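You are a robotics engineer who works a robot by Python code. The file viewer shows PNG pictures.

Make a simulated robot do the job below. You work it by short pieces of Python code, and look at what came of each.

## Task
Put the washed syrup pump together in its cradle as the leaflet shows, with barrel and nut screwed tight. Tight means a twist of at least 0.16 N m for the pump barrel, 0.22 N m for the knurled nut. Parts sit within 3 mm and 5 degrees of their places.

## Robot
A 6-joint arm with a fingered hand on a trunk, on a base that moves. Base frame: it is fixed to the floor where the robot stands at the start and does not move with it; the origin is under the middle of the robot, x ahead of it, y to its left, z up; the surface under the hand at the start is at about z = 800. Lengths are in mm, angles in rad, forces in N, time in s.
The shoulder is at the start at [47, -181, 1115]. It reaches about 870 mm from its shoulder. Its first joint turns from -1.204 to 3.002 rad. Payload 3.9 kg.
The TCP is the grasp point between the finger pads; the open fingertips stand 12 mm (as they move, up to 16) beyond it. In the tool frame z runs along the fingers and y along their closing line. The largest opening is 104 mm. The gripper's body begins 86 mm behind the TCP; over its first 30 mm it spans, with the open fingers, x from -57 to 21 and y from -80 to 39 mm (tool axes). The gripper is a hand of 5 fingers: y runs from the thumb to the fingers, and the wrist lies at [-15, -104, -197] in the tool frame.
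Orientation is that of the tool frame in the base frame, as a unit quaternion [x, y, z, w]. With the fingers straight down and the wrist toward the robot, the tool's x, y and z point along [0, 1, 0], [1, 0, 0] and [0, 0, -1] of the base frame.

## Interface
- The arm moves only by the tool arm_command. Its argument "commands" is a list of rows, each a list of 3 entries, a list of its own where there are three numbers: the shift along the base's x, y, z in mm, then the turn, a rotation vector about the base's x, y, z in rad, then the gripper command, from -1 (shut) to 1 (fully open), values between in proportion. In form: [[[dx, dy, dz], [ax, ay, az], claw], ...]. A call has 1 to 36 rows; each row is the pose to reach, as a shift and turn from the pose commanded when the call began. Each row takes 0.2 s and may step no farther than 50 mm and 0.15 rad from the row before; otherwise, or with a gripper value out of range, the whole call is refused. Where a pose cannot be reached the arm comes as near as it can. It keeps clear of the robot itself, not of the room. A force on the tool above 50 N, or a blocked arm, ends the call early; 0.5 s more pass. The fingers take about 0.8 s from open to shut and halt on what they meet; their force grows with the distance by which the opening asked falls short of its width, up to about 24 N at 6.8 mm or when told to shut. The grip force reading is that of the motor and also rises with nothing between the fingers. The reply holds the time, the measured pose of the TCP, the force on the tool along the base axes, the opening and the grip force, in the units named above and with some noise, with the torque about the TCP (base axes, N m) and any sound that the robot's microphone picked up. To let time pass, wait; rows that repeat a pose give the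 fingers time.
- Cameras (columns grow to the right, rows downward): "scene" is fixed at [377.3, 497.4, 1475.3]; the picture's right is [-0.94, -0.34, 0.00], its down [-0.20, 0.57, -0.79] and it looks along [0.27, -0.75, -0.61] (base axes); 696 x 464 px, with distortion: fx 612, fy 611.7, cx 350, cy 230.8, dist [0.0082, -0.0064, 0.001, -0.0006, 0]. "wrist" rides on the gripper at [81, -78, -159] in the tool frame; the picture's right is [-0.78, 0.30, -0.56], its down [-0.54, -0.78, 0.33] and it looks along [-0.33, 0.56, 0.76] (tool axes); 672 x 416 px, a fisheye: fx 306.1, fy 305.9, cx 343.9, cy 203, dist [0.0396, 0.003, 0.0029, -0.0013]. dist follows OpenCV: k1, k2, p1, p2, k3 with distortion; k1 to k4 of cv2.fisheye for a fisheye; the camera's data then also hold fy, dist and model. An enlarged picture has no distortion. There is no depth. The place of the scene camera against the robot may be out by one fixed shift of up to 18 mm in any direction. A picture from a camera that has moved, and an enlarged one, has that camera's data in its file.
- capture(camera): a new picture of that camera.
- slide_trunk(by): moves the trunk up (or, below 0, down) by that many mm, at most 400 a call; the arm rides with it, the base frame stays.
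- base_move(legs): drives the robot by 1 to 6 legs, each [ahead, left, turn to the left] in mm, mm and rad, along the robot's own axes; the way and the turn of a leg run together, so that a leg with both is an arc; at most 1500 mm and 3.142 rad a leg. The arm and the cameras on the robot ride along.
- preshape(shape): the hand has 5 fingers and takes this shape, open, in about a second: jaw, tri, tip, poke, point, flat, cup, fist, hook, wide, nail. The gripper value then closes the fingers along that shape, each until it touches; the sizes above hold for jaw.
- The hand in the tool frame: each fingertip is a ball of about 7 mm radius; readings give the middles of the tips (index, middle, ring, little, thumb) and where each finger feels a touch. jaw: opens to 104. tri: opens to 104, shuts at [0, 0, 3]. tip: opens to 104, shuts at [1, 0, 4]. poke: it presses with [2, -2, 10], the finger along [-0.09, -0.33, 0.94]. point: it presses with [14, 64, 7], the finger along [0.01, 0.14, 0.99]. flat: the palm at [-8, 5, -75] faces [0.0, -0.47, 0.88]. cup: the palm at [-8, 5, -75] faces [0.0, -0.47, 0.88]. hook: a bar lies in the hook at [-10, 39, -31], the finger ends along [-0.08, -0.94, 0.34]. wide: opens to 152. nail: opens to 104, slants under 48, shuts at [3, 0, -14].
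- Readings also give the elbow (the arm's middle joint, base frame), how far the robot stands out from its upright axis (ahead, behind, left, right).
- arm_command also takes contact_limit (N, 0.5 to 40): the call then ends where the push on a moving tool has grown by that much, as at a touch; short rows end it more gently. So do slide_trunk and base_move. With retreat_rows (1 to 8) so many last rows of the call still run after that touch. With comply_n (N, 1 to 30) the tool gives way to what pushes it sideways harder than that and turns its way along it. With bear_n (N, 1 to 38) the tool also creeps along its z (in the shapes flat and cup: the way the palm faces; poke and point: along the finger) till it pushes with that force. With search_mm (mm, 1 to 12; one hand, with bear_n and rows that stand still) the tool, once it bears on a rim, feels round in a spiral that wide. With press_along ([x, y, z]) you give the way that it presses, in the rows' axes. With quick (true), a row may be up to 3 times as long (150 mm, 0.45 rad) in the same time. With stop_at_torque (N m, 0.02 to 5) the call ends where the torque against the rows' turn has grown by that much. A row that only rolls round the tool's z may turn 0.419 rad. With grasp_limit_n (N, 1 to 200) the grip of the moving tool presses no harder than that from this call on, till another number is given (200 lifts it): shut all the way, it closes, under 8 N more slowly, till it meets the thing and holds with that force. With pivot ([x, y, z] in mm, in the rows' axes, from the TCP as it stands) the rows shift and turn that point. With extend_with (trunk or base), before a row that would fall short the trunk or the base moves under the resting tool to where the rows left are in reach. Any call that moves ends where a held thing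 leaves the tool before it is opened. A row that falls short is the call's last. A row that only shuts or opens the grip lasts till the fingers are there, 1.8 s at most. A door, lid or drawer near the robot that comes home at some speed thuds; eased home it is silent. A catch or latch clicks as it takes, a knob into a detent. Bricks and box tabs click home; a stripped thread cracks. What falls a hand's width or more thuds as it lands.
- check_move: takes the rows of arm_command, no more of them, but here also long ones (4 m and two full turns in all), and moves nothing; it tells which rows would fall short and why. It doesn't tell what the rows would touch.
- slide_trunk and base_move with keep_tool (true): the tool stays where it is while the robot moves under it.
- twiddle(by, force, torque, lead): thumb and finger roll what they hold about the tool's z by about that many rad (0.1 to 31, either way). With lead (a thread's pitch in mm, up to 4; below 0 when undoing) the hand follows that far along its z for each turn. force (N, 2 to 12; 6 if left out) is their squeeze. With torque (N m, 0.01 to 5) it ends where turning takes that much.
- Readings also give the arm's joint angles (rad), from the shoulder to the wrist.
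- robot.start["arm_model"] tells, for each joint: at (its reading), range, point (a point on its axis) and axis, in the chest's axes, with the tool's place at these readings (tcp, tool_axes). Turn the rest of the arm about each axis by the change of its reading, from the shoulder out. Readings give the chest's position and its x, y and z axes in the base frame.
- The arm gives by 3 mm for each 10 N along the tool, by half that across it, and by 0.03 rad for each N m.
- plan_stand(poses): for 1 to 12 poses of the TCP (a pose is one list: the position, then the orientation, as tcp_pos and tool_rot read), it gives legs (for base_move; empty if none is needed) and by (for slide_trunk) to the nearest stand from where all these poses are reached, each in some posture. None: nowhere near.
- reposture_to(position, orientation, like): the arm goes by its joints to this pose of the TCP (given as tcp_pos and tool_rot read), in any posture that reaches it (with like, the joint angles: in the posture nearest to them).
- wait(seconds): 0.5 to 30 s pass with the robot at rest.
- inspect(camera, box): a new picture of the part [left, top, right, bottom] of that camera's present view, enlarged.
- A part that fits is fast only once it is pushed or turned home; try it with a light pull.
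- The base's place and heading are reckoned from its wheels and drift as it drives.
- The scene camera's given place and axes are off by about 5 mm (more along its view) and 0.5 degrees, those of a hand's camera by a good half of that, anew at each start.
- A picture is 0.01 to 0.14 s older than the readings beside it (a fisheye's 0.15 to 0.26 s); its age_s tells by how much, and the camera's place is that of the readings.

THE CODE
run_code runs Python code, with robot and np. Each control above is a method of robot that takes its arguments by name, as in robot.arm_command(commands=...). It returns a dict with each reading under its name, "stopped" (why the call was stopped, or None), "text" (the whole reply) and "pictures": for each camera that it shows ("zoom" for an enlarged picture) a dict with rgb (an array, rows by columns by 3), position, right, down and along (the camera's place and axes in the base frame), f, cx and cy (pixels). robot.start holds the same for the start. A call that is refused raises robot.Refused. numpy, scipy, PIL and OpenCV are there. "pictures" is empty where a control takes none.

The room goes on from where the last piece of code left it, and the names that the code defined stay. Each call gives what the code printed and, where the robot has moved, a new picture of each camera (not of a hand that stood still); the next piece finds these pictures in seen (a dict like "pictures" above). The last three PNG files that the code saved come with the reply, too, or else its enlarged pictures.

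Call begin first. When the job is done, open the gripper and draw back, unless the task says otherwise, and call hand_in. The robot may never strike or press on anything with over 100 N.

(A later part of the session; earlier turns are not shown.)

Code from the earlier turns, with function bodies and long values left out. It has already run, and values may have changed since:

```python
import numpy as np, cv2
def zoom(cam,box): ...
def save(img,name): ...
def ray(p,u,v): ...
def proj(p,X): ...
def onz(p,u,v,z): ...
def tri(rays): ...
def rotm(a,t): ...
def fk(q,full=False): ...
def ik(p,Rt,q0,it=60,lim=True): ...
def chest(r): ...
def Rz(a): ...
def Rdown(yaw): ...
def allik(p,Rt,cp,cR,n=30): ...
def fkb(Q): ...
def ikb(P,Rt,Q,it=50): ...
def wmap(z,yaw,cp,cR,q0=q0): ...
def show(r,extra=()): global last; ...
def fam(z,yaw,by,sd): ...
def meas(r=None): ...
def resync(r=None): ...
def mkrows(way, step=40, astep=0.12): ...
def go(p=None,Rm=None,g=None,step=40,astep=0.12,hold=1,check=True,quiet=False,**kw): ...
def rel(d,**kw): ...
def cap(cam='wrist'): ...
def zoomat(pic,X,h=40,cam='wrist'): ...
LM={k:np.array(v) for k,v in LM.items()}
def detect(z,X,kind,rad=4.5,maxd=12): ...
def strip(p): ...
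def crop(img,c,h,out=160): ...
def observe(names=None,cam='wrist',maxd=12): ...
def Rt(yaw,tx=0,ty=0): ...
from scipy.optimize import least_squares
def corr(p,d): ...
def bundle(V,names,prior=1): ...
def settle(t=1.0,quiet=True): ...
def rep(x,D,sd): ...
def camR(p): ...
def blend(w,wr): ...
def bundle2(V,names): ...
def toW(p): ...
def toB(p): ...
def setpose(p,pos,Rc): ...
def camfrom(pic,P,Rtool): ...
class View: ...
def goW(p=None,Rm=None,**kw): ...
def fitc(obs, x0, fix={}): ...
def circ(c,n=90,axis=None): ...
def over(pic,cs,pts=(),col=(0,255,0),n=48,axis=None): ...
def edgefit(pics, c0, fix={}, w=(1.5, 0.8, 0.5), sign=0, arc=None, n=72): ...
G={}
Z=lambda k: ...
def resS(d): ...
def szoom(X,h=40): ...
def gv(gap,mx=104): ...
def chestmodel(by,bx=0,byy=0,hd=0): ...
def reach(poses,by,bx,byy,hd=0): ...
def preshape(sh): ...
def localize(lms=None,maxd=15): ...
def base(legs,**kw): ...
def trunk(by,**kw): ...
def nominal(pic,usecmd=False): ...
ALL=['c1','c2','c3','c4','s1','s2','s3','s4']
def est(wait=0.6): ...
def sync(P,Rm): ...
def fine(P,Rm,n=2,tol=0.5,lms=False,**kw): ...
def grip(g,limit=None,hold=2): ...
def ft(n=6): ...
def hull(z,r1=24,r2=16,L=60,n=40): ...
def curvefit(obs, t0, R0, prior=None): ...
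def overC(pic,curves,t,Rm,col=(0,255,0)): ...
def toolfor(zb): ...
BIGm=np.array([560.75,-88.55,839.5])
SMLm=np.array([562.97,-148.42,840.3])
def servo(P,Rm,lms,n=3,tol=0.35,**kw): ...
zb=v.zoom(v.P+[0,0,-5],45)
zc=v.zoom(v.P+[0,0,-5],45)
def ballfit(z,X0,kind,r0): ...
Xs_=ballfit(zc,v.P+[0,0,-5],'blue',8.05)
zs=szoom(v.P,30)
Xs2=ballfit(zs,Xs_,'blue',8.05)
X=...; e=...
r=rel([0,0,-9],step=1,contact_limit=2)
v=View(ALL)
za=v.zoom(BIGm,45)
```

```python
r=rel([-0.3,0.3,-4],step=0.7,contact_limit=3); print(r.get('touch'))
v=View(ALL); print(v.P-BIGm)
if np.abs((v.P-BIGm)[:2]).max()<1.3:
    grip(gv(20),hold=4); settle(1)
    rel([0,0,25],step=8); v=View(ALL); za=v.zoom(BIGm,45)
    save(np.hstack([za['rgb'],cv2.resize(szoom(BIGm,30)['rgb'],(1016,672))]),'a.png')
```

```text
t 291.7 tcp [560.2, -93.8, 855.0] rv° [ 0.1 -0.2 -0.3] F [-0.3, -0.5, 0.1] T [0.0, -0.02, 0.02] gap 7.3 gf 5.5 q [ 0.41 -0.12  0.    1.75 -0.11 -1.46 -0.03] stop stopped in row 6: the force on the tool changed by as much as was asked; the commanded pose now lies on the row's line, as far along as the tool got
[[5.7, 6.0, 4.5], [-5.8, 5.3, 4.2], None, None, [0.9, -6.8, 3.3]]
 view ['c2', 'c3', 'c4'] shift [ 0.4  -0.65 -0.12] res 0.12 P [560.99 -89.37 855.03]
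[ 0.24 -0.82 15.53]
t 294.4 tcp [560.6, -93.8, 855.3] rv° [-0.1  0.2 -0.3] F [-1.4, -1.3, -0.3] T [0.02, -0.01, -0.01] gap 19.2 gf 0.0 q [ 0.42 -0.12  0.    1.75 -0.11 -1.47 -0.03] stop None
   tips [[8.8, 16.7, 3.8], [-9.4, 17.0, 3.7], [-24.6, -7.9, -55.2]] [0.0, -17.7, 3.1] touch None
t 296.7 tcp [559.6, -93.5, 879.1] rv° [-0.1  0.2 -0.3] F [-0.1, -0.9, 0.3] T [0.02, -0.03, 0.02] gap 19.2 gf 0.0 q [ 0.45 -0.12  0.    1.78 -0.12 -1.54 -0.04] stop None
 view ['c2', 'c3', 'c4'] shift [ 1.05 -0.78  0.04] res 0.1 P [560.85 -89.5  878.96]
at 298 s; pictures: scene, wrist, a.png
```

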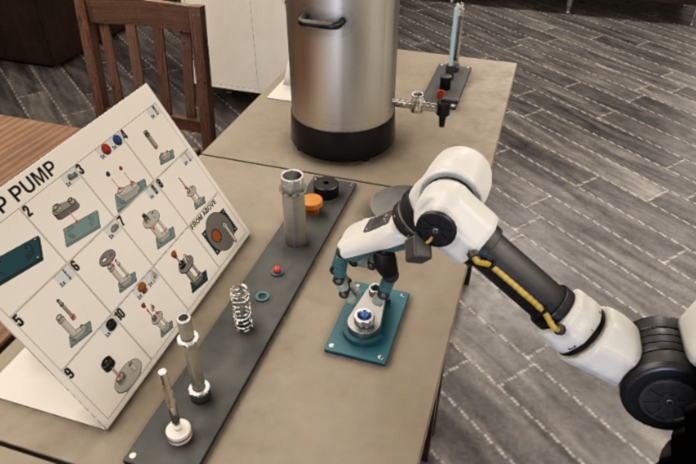

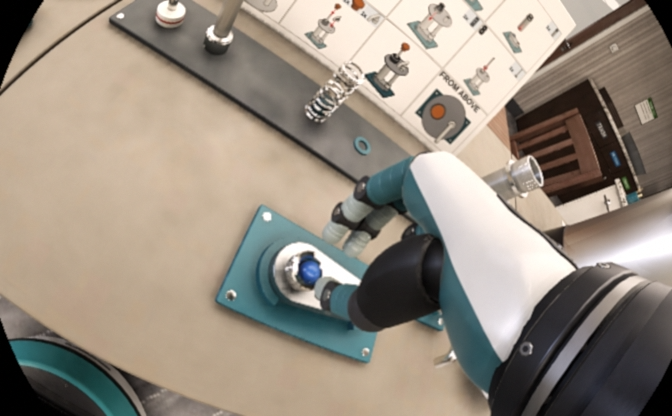

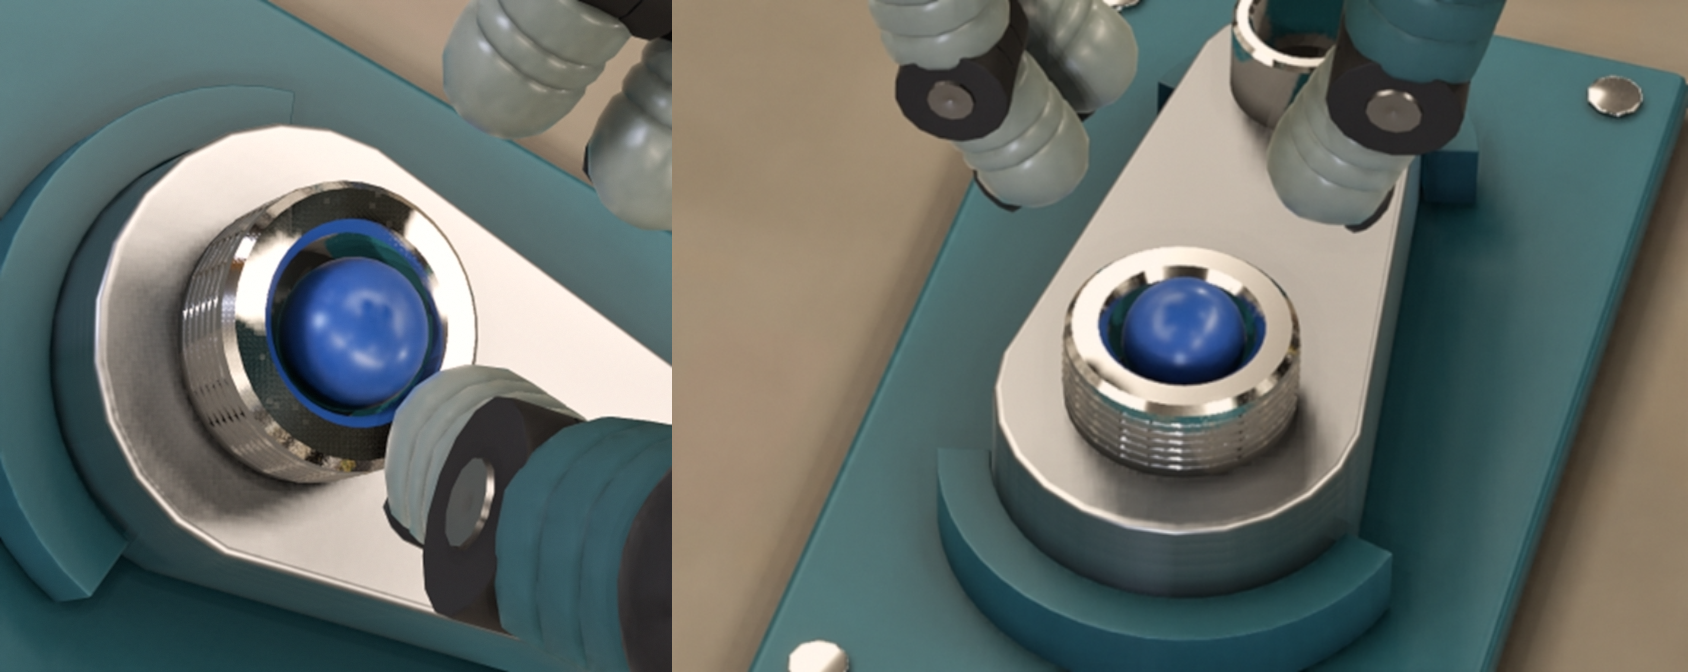

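```python
Rr=Rt(0,-3,0); Pb=LM['red']-Rr@np.array([0,0.5,4.5]); print(Pb)
goW([640,-150,890],Rr,g=gv(24),quiet=True)
goW([Pb[0],-150,870],Rr,step=20,quiet=True); goW([Pb[0],-150,850],Rr,step=20,quiet=True)
r=goW(Pb+Rr@[0,0,-15],Rr,step=4,contact_limit=3)
v=servo(Pb+Rr@[0,0,-9],Rr,['red'])
z=v.zoom(LM['red'],45); save(np.hstack([z['rgb'],cv2.resize(szoom([735,-200,880],70)['rgb'],(1016,672))]),'a.png')
```

```text
[ 732.7  -163.4   819.08]
t 303.6 tcp [731.2, -169.3, 831.8] rv° [-3.1  0.6 -0.6] F [0.5, 1.0, -1.1] T [0.01, -0.01, 0.01] gap 22.2 gf 0.0 q [ 1.03  0.04  0.    0.6  -0.   -0.94 -0.05] stop None
 servo ['red'] at [ 732.79 -162.18  828.28] err [-0.1  -0.75 -0.21] [ 0.19 -0.06  0.16] iter 3
at 309 s; pictures: scene, wrist, a.png
```

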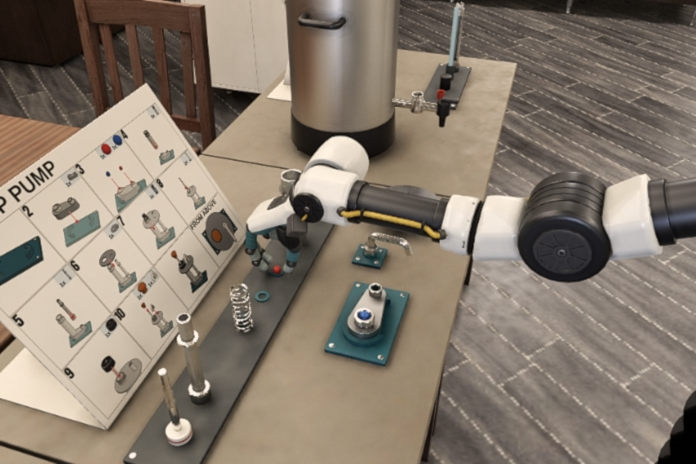

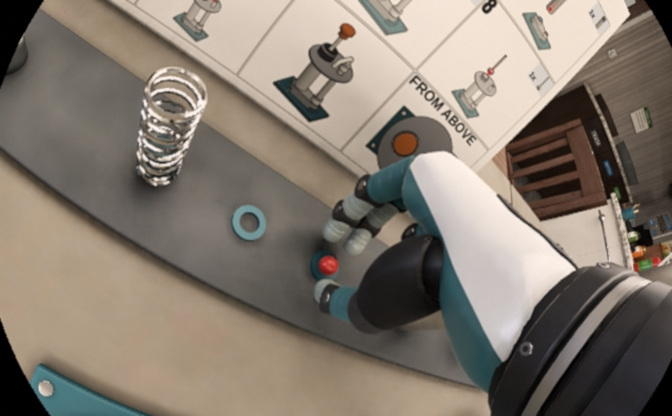

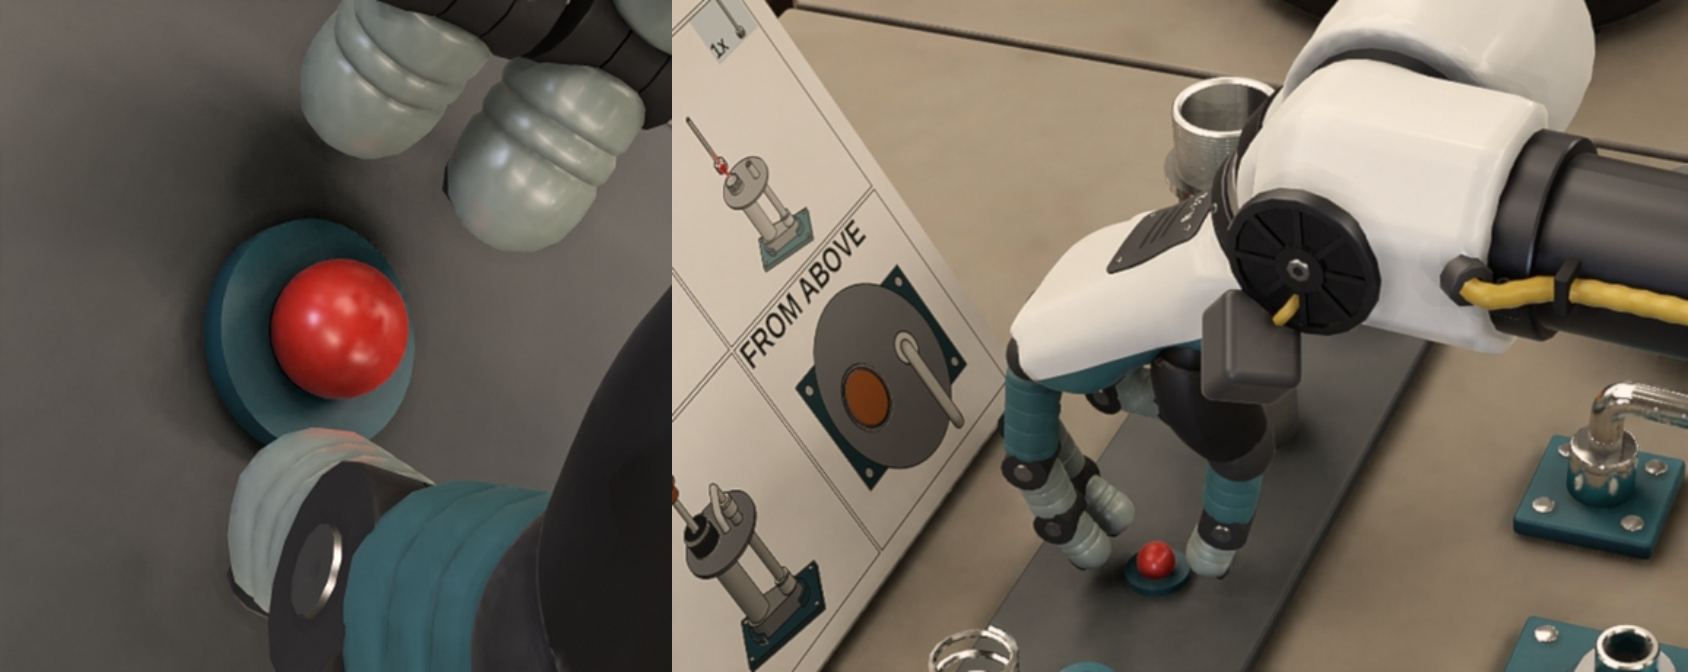

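```python
r=goW(Pb+Rr@[0,0,3],Rr,step=1,contact_limit=2.5); print(r['fingertips'],r.get('touch'))
v=View(['red']); z=v.zoom(LM['red'],45); save(np.hstack([z['rgb'],cv2.resize(szoom(LM['red'],30)['rgb'],(1016,672))]),'a.png'); print(v.R.T@(LM['red']-v.P))
```

```text
t 311.6 tcp [731.8, -171.3, 820.8] rv° [-2.9  0.  -0.6] F [-0.1, 0.9, 1.0] T [0.05, -0.04, -0.01] gap 22.9 gf 0.1 q [ 1.03  0.04  0.    0.55  0.   -0.88 -0.05] stop stopped in row 11: the force on the tool changed by as much as was asked; the commanded pose now lies on the row's line, as far along as the tool got
[[7.7, 19.4, 3.6], [-8.8, 18.7, 4.3], [-24.6, -7.9, -55.2], [-36.3, -8.8, -62.0], [0.0, -19.8, 3.4]] [[12.2, 19.9, 12.7], None, None, None, None]
 view ['red'] shift [0.53 0.03 0.21] res 0.03 P [ 733.61 -164.33  820.23]
[ 0.98 -0.43  5.59]
at 313 s; pictures: scene, wrist, a.png
```

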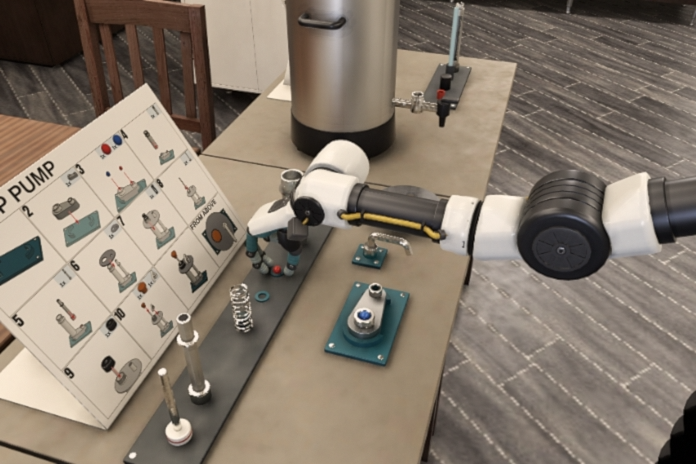

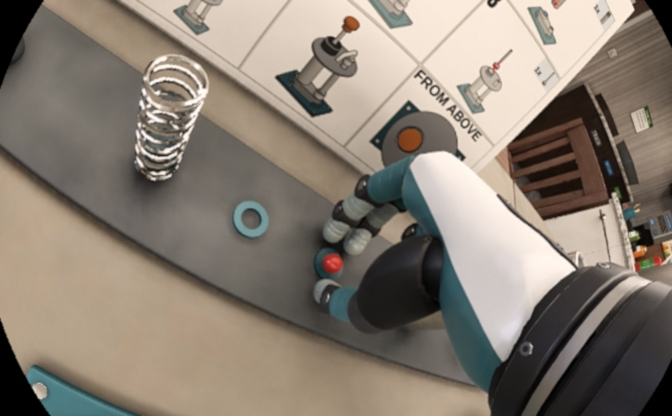

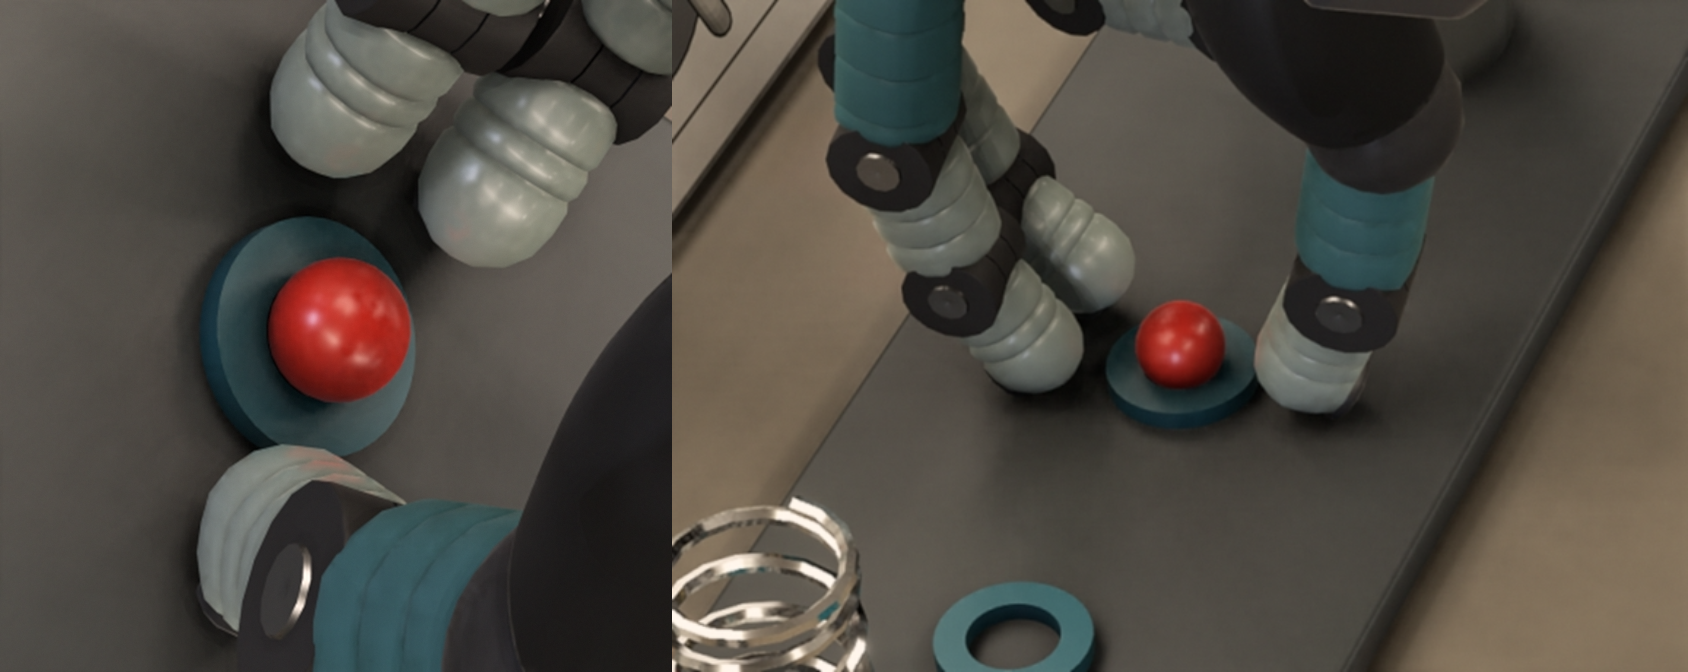

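```python
grip(-1,limit=5,hold=4); r=settle(1,False); print(r['fingertips'],r.get('touch'))
v=View([],wait=0); za=v.zoom(v.P+[0,0,-5],45)
rel([0,0,5],step=1.5); r=settle(2.5,False); print(r['fingertips'],r.get('touch'))
v=View([],wait=0); zb=v.zoom(v.P+[0,0,-5],45)
save(np.hstack([za['rgb'],zb['rgb']]),'a.png'); save(szoom(LM['red'],30)['rgb'],'b.png')
```

```text
t 314.1 tcp [732.2, -169.7, 821.8] rv° [-3.2 -0.1 -0.6] F [0.4, -1.0, 3.4] T [-0.01, -0.07, -0.06] gap 2.9 gf 4.8 q [ 1.03  0.04  0.    0.55 -0.   -0.88 -0.05] stop None
   tips [[8.9, 7.8, 4.7], [-8.6, 10.8, 5.5], [-25.2, -7.6, -60.7]] [-1.6, -10.3, 3.2] touch [[5.9, 5.0, 6.1], [-4.4, 9.1, 11.9], None, None, [0.6, -4.1, 4.7]]
t 315.1 tcp [732.2, -169.7, 821.9] rv° [-3.2 -0.1 -0.6] F [1.0, -0.9, 3.2] T [0.0, -0.04, -0.01] gap 2.9 gf 5.5 q [ 1.03  0.04  0.    0.55 -0.   -0.88 -0.05] stop None
[[8.9, 7.8, 4.7], [-8.6, 10.8, 5.5], [-25.2, -6.1, -64.3], [-35.8, -6.1, -69.0], [0.0, -9.9, 2.7]] [[6.4, 5.0, 6.0], [-3.7, 7.4, 11.4], None, None, [-0.2, -4.7, 5.6]]
t 316.5 tcp [731.5, -169.8, 825.8] rv° [-3.  -0.1 -0.6] F [-0.4, 0.5, -0.1] T [0.03, -0.03, -0.04] gap 3.0 gf 3.4 q [ 1.02  0.04  0.    0.58  0.   -0.91 -0.05] stop None
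t 319.0 tcp [731.5, -170.0, 826.0] rv° [-3.1 -0.2 -0.6] F [0.3, 0.4, -0.5] T [0.02, -0.03, 0.01] gap 2.9 gf 2.9 q [ 1.02  0.04  0.    0.58  0.   -0.91 -0.05] stop None
[[9.3, 8.6, 3.4], [-7.7, 9.6, 4.1], [-24.5, -6.2, -61.4], [-35.8, -5.4, -67.1], [0.0, -9.9, 2.7]] [[5.6, 5.0, 4.9], [-4.4, 5.4, 6.7], None, None, [0.7, -3.6, 5.4]]
at 319 s; pictures: scene, wrist, a.png, b.png
```

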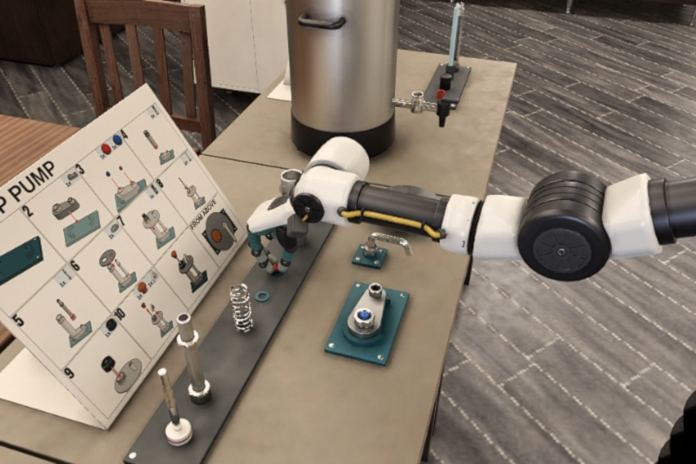

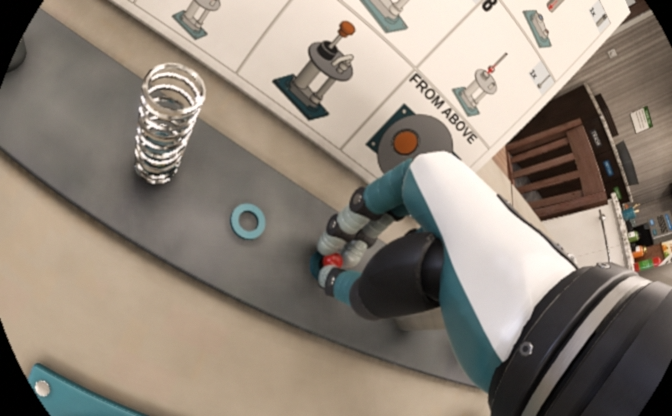

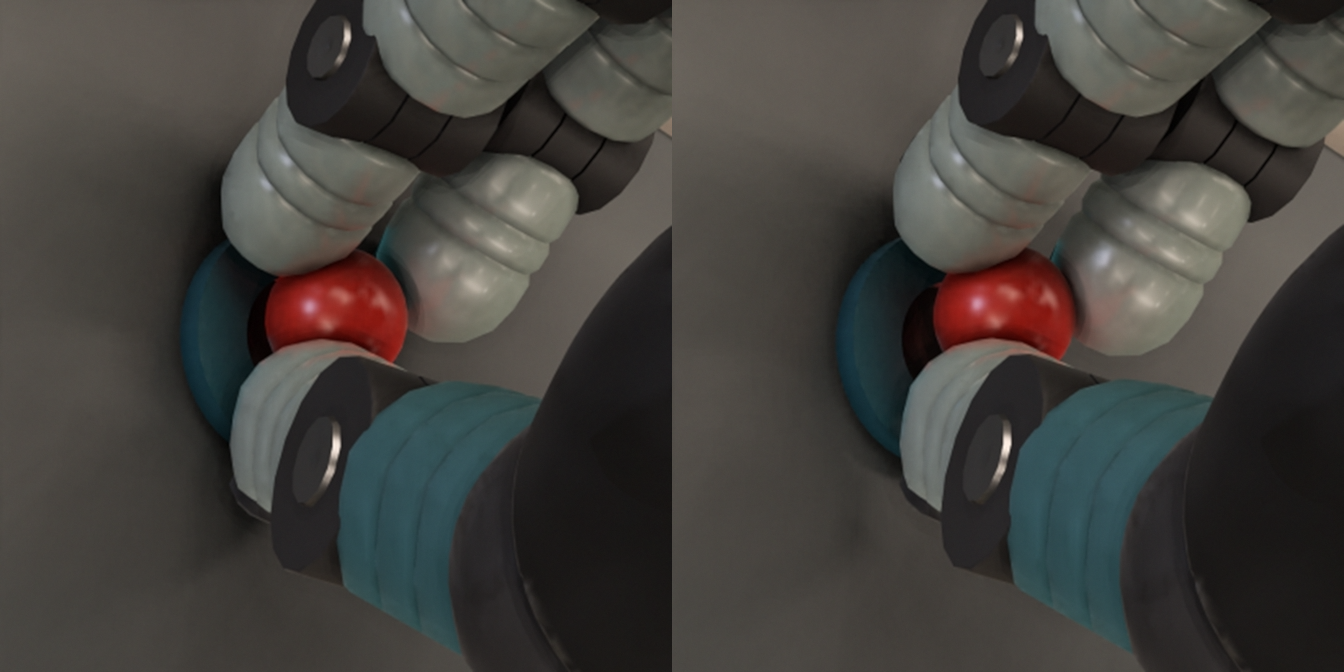

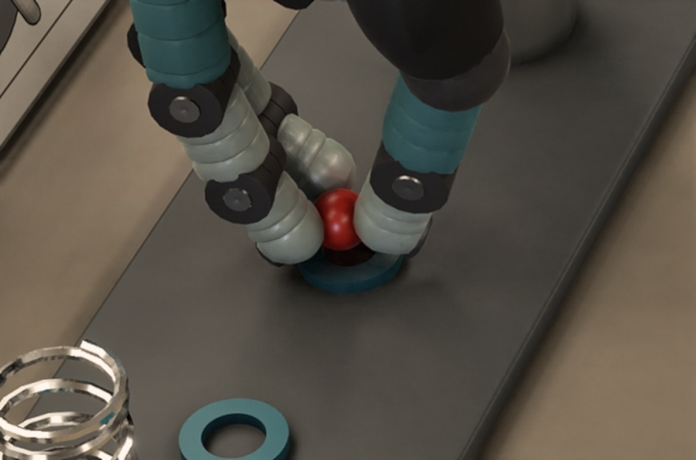

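```python
settle(3); v=View([],wait=0); zc=v.zoom(v.P+[0,0,-5],45)
X1=ballfit(zc,v.P+[0,0,-6],'red',6.2); X0=ballfit(zb,v.P+[0,0,-6],'red',6.2); zs=szoom(v.P,30); Xs2=ballfit(zs,X1,'red',6.2)
X,e=tri([(zc['position'],(X1-zc['position'])/np.linalg.norm(X1-zc['position'])),(zs['position'],(Xs2-zs['position'])/np.linalg.norm(Xs2-zs['position']))])
print(v.R.T@(X0-v.P),v.R.T@(X1-v.P),v.R.T@(X-v.P),e)
sync(v.P,v.R); goW([v.P[0],v.P[1]+5,845],Rr,step=6,quiet=True)
goW([620,-150,860],Rt(0),step=15,quiet=True)
r=goW([SMLm[0],SMLm[1],862],Rt(0),step=12); print(r.get('touch'))
v=servo([SMLm[0]-0.3,SMLm[1]-0.3,858],Rt(0),ALL,n=2)
za=v.zoom(SMLm,45); save(np.hstack([za['rgb'],cv2.resize(szoom(SMLm,30)['rgb'],(1016,672))]),'a.png')
```

```text
[ 19.24 -17.46 -30.25] [ 8.11 -6.41 -8.77] [-3.54  3.99 15.32] [0.7, 0.7]
t 327.4 tcp [561.0, -154.6, 861.9] rv° [-0.2 -0.3 -0.5] F [-0.8, -0.2, 0.2] T [0.01, -0.02, 0.01] gap 3.0 gf 3.7 q [ 0.43  0.08  0.    1.76  0.08 -1.49  0.01] stop None
[[5.7, 4.9, 5.1], [-4.0, 5.6, 5.8], None, None, [1.4, -4.0, 5.1]]
 servo ['c2', 'c3', 'c4'] at [ 562.62 -148.45  857.44] err [ 0.05 -0.27  0.56] [-0.23 -0.05 -0.01] iter 1
at 330 s; pictures: scene, wrist, a.png
```

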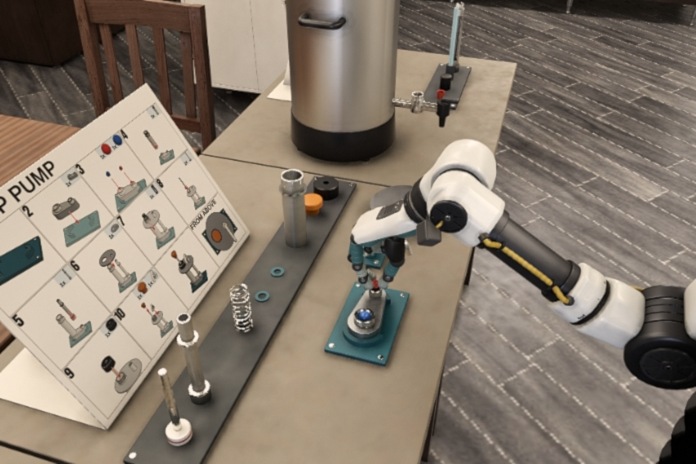

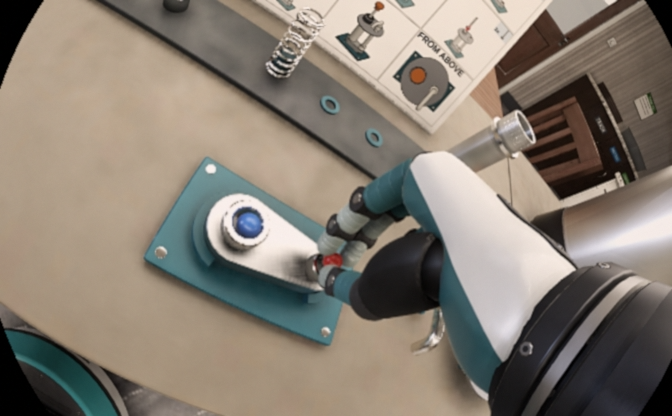

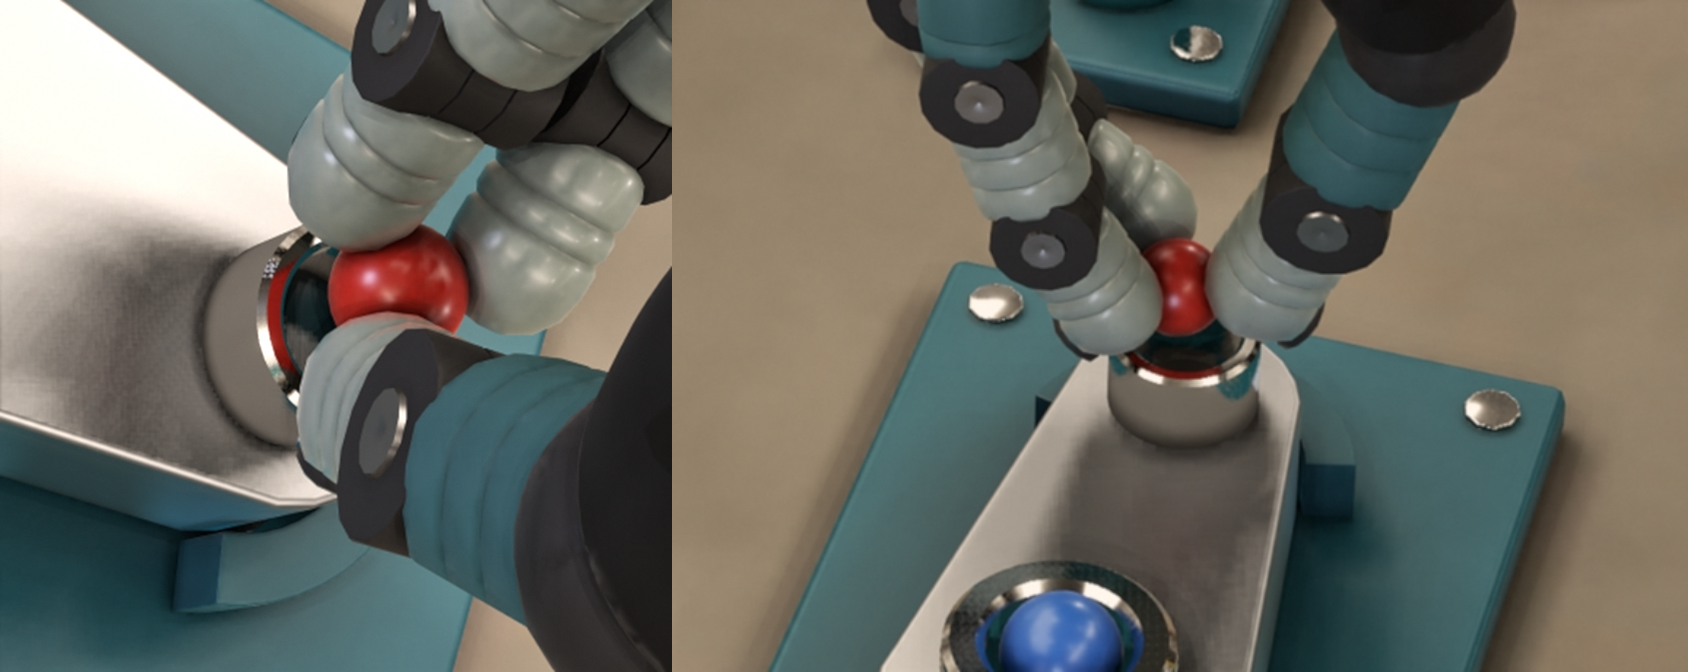

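```python
r=goW([SMLm[0]-0.4,SMLm[1]-0.6,849],Rt(0),step=0.8,contact_limit=2.5); print(r.get('touch'))
v=View(ALL); d=v.P+v.R@[0.7,0.4,6]-SMLm; print(d)
if np.abs(d[:2]).max()<1.3:
    grip(gv(16),hold=4); settle(1)
    rel([0,0,25],step=8); v=View(ALL); za=v.zoom(SMLm,45)
    save(np.hstack([za['rgb'],cv2.resize(szoom(SMLm,30)['rgb'],(1016,672))]),'a.png')
```

```text
t 332.0 tcp [560.3, -153.9, 853.5] rv° [ 0.2 -0.1 -0.5] F [0.5, -0.7, 0.2] T [-0.03, -0.01, 0.0] gap 3.4 gf 4.3 q [ 0.41  0.08  0.    1.75  0.08 -1.46  0.01] stop stopped in row 8: the force on the tool changed by as much as was asked; the commanded pose now lies on the row's line, as far along as the tool got
[[6.7, 5.5, 4.5], [-5.4, 5.6, 7.3], None, None, [1.1, -3.7, 4.1]]
 view ['c2', 'c3', 'c4'] shift [ 0.67 -0.73  0.2 ] res 0.13 P [ 562.44 -148.34  854.41]
[-0.12  0.8   8.11]
t 334.8 tcp [559.7, -152.1, 853.6] rv° [ 0.2 -0.1 -0.5] F [-0.6, 0.3, -0.4] T [0.02, 0.0, 0.03] gap 16.9 gf 0.0 q [ 0.41  0.08  0.    1.75  0.08 -1.47  0.01] stop None
   tips [[8.6, 15.2, 4.0], [-8.6, 14.7, 4.1], [-24.6, -7.9, -55.1]] [0.4, -16.7, 2.8] touch None
t 337.2 tcp [561.1, -155.1, 878.9] rv° [ 0.2 -0.1 -0.5] F [0.1, -0.1, 0.4] T [-0.01, -0.02, 0.02] gap 16.9 gf 0.1 q [ 0.45  0.08  0.    1.79  0.08 -1.54  0.01] stop None
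 view ['c1', 'c2', 'c3', 'c4'] shift [0.7  0.54 0.2 ] res 0.11 P [ 562.56 -149.13  879.16]
at 338 s; pictures: scene, wrist, a.png
```

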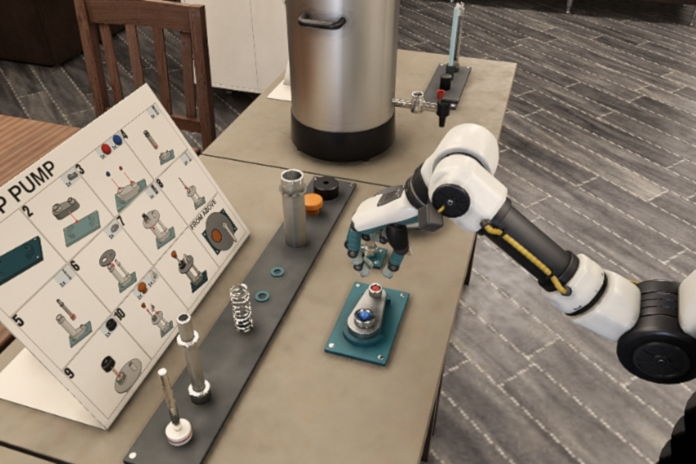

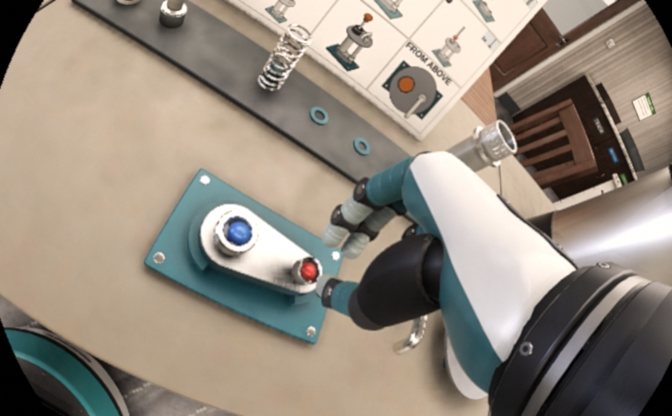

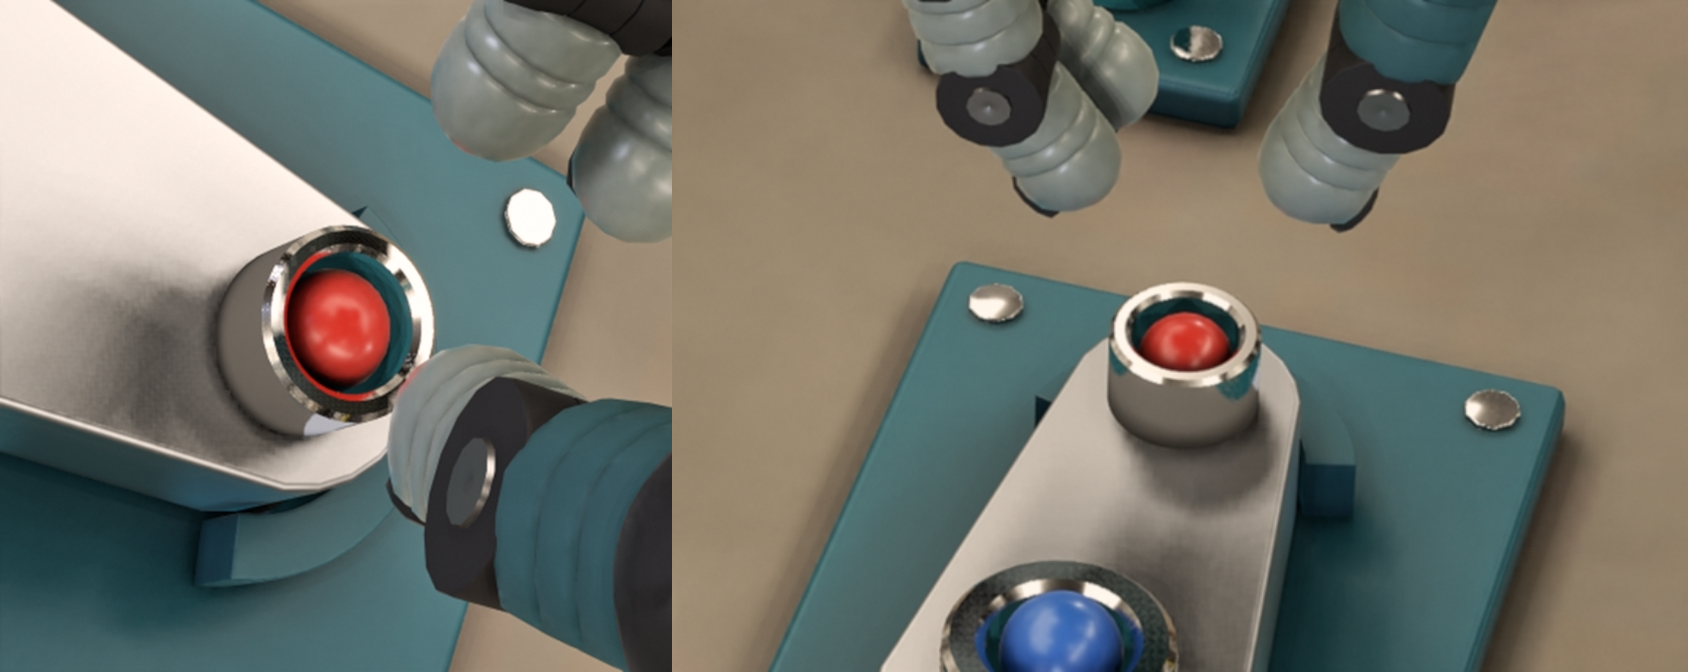

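```python
goW([600,-180,990],Rt(10),g=gv(56),quiet=True)
goW([690,-250,990],Rt(10),quiet=True); va=View(ALL); za=va.zoom(G['barrel'][:3],55)
goW([738,-249.5,965],Rt(10),quiet=True); v=View(ALL); z=v.zoom(G['barrel'][:3],55)
c=edgefit([za,z],G['barrel'],sign=1,fix={3:15.24}); print(c); c1=edgefit([z],G['barrel'],sign=1,fix={2:c[0][2]}); print(c1, v.P)
save(np.hstack([over(za,[c[0]]),over(z,[c[0]])]),'a.png')
```

```text
view ['c1', 'c2', 'c3', 'c4', 's1', 's2', 's4'] shift [0.42 0.36 0.59] res 0.24 P [ 692.8  -249.38  990.12]
 view ['c1', 'c4', 's1', 's2', 's4'] shift [0.02 0.28 0.18] res 0.19 P [ 738.21 -247.53  964.8 ]
(array([ 734.34, -247.03,  947.16,   15.24]), (108, np.float64(0.15)))
(array([ 734.79, -246.97,  947.16,   14.99]), (67, np.float64(0.1))) [ 738.21 -247.53  964.8 ]
at 344 s; pictures: scene, wrist, a.png
```

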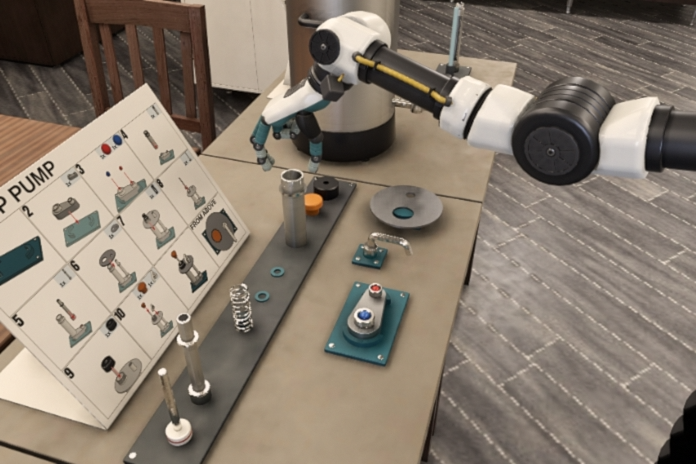

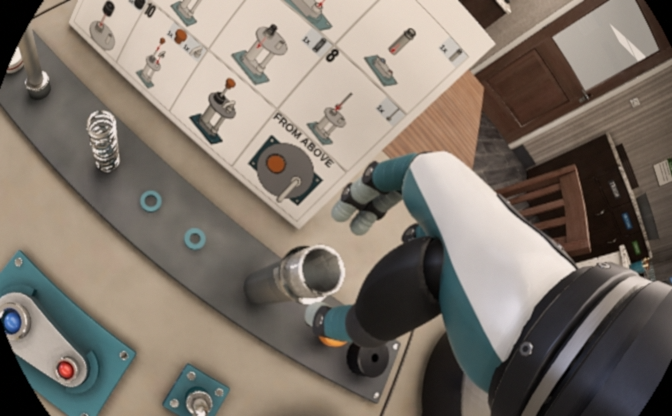

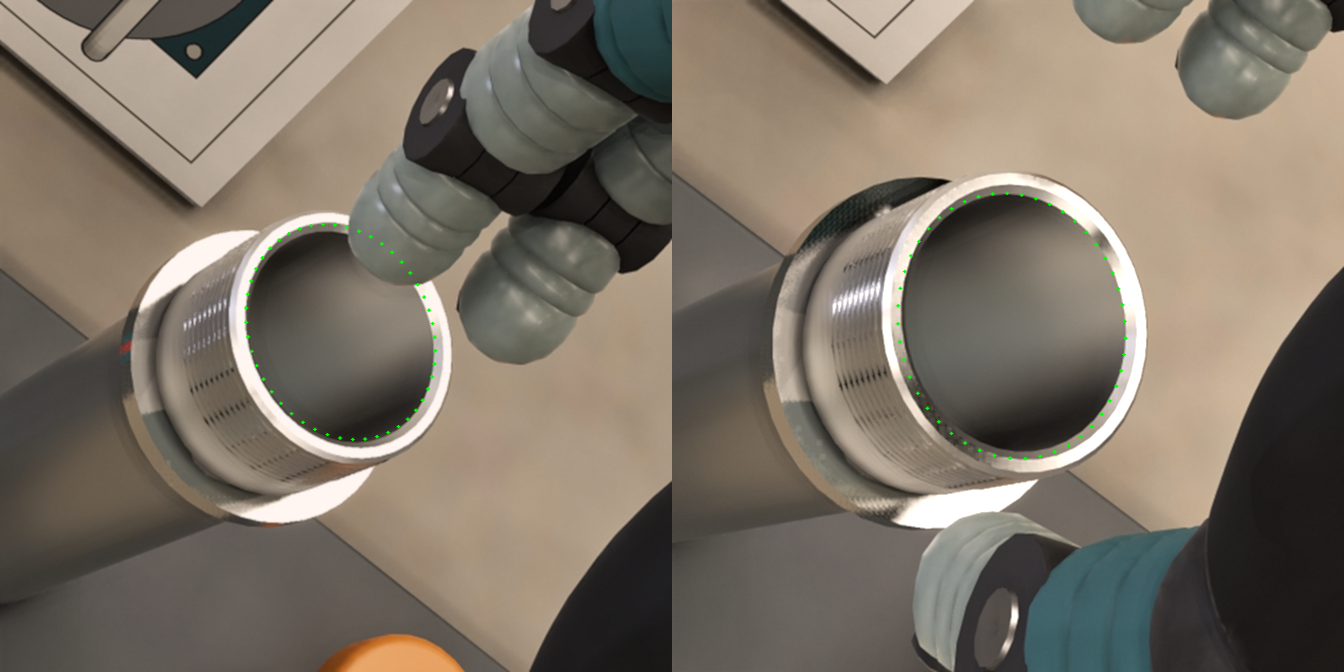

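```python
c1=edgefit([z],G['barrel'],sign=1,fix={2:941.5}); print(c1)
Pb=np.array([c1[0][0],c1[0][1],0]); Rg=Rt(10)
sync(v.P,v.R); goW(Pb+[0,0,945],Rg,step=10,quiet=True)
v=View(ALL); sync(v.P,v.R)
r=goW(Pb+[0,0,933],Rg,step=3,contact_limit=3); 
v=View(ALL); z0=v.zoom(G['barrel'][:3],60); c0=edgefit([z0],c1[0],sign=1,fix={2:941.5}); print(c0,v.R.T@(c0[0][:3]-v.P))
grip(-1,limit=18,hold=4); r=settle(1,False); print(r['fingertips'],r.get('touch'))
v=View(ALL,wait=0); z1=v.zoom(G['barrel'][:3],60); c1=edgefit([z1],c0[0],sign=1,fix={2:941.5}); print(c1,v.R.T@(c1[0][:3]-v.P))
save(np.hstack([over(z0,[c0[0]]),over(z1,[c1[0]])]),'a.png')
```

```text
(array([ 737.5 , -249.12,  941.5 ,   15.47]), (66, np.float64(0.1)))
 view ['c1', 'c4', 's1', 's2', 's4'] shift [ 0.79  0.3  -0.27] res 0.23 P [ 739.22 -248.95  945.51]
t 347.5 tcp [733.2, -256.0, 932.1] rv° [ 0.  -0.3  9.5] F [-0.1, -0.1, 0.0] T [0.01, 0.0, -0.02] gap 54.0 gf 0.0 q [ 1.25  0.24  0.    0.51  0.34 -1.12 -0.43] stop None
 view ['c1', 's1', 's2', 's4'] shift [ 0.81 -0.64  0.24] res 0.26 P [ 736.67 -250.43  932.92]
(array([ 737.26, -249.26,  941.5 ,   15.42]), (72, np.float64(0.1))) [ 1.05  0.83 -8.57]
t 350.7 tcp [733.3, -256.1, 932.2] rv° [-0.1 -0.4  9.5] F [0.7, -0.1, 0.3] T [-0.05, 0.0, 0.0] gap 28.7 gf 18.3 q [ 1.25  0.24  0.    0.51  0.34 -1.12 -0.43] stop None
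   tips [[8.9, 22.2, 4.2], [-8.6, 21.2, 4.1], [-25.0, -6.5, -62.7]] [-0.2, -22.2, 3.2] touch [[7.1, 17.5, 3.6], [-8.7, 16.6, 4.3], None, None, [1.4, -17.7, 3.0]]
t 351.7 tcp [733.4, -255.9, 932.3] rv° [-0.1 -0.4  9.5] F [-1.0, -0.7, 0.1] T [0.0, -0.01, 0.0] gap 28.7 gf 17.8 q [ 1.25  0.24  0.    0.51  0.34 -1.12 -0.43] stop None
[[8.9, 22.2, 4.2], [-8.6, 21.2, 4.1], [-25.5, -4.4, -65.7], [-37.1, -6.3, -70.3], [-0.2, -22.2, 3.2]] [[7.7, 18.1, 3.9], [-8.8, 17.5, 3.9], None, None, [1.4, -18.4, 2.9]]
 view ['c1', 's1', 's2'] shift [ 0.83 -0.68  0.28] res 0.22 P [ 736.76 -250.42  932.63]
(array([ 737.14, -249.1 ,  941.5 ,   15.37]), (68, np.float64(0.1))) [ 1.24  0.66 -8.87]
at 352 s; pictures: scene, wrist, a.png
```

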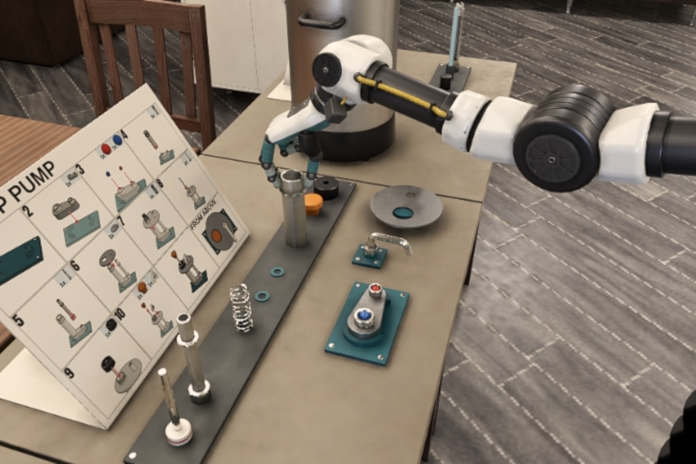

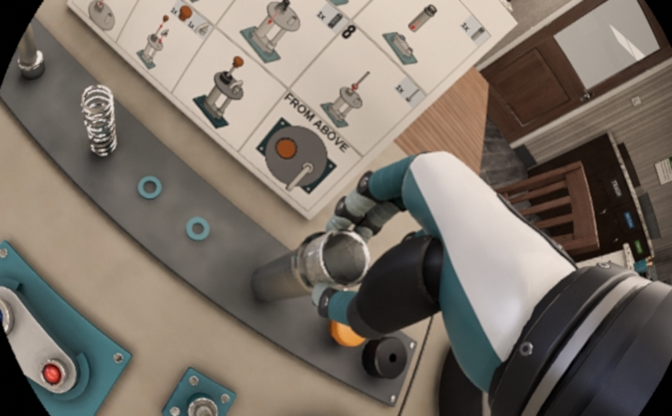

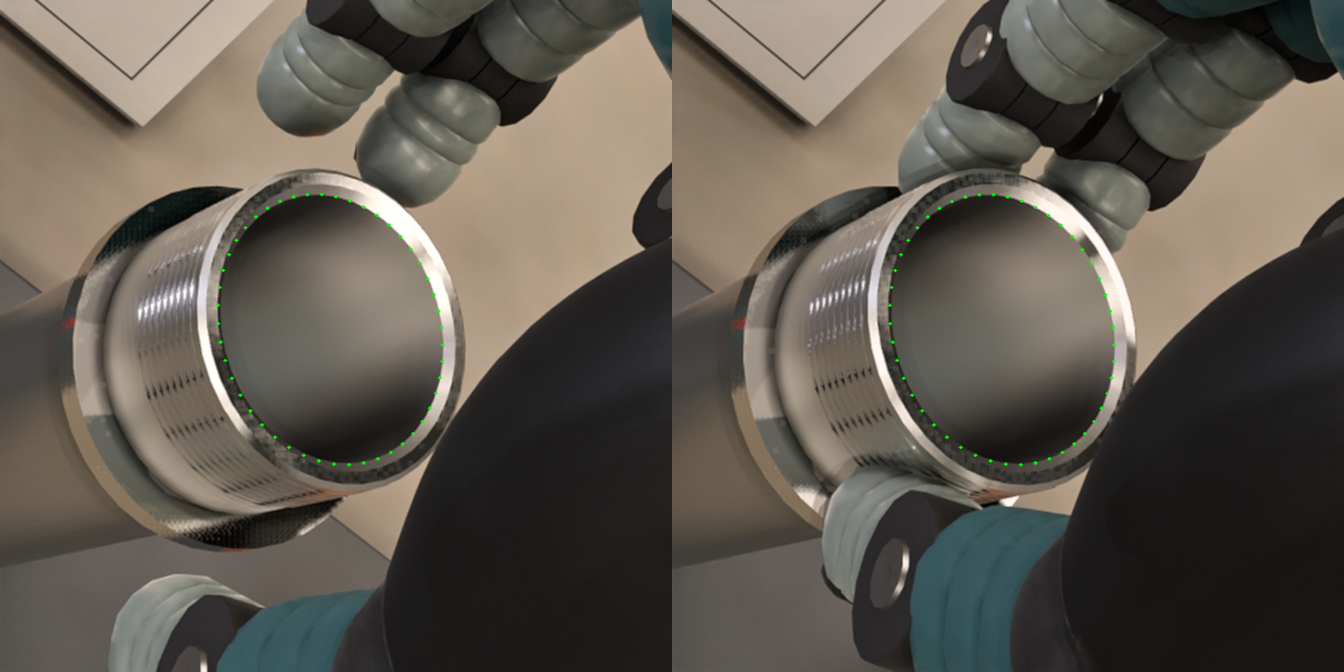

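```python
vg=v; topT=v.R.T@(c1[0][:3]-v.P); botW=np.array([737.4,-249.3,807.]); botT=v.R.T@(botW-v.P); print(topT,botT)
zf0=v.zoom(botW,35)
sync(v.P,v.R); r=rel([0,0,25],step=3,contact_limit=8); r=rel([0,0,35],step=6); ft(3)
v=View(ALL,wait=0); zf1=v.zoom(v.P+v.R@botT,35)
save(np.hstack([over(zf0,[[*botW,18]]),over(zf1,[[*(v.P+v.R@botT),18]])]),'a.png')
```

```text
[ 1.24  0.66 -8.87] [  0.95  -0.01 125.63]
t 354.0 tcp [735.2, -255.9, 957.6] rv° [-0.1 -0.2  9.5] F [-0.8, -0.5, -3.2] T [0.01, 0.0, 0.0] gap 28.2 gf 17.8 q [ 1.26  0.24  0.    0.58  0.33 -1.19 -0.41] stop None
t 355.5 tcp [734.4, -256.5, 991.4] rv° [-0.1 -0.2  9.5] F [0.2, 0.0, -2.6] T [0.01, -0.02, -0.01] gap 27.2 gf 18.3 q [ 1.29  0.24  0.    0.62  0.32 -1.26 -0.39] stop None
 F [-0.6  -0.3  -2.57] [0.7  0.36 0.12] T [-10.   7. -17.] [ 8. 17. 17.] gap 27.8
 view ['c1', 'c2', 'c4', 's1', 's2', 's4'] shift [ 0.7  -0.13  0.  ] res 0.26 P [ 737.18 -249.91  991.65]
at 357 s; pictures: scene, wrist, a.png
```

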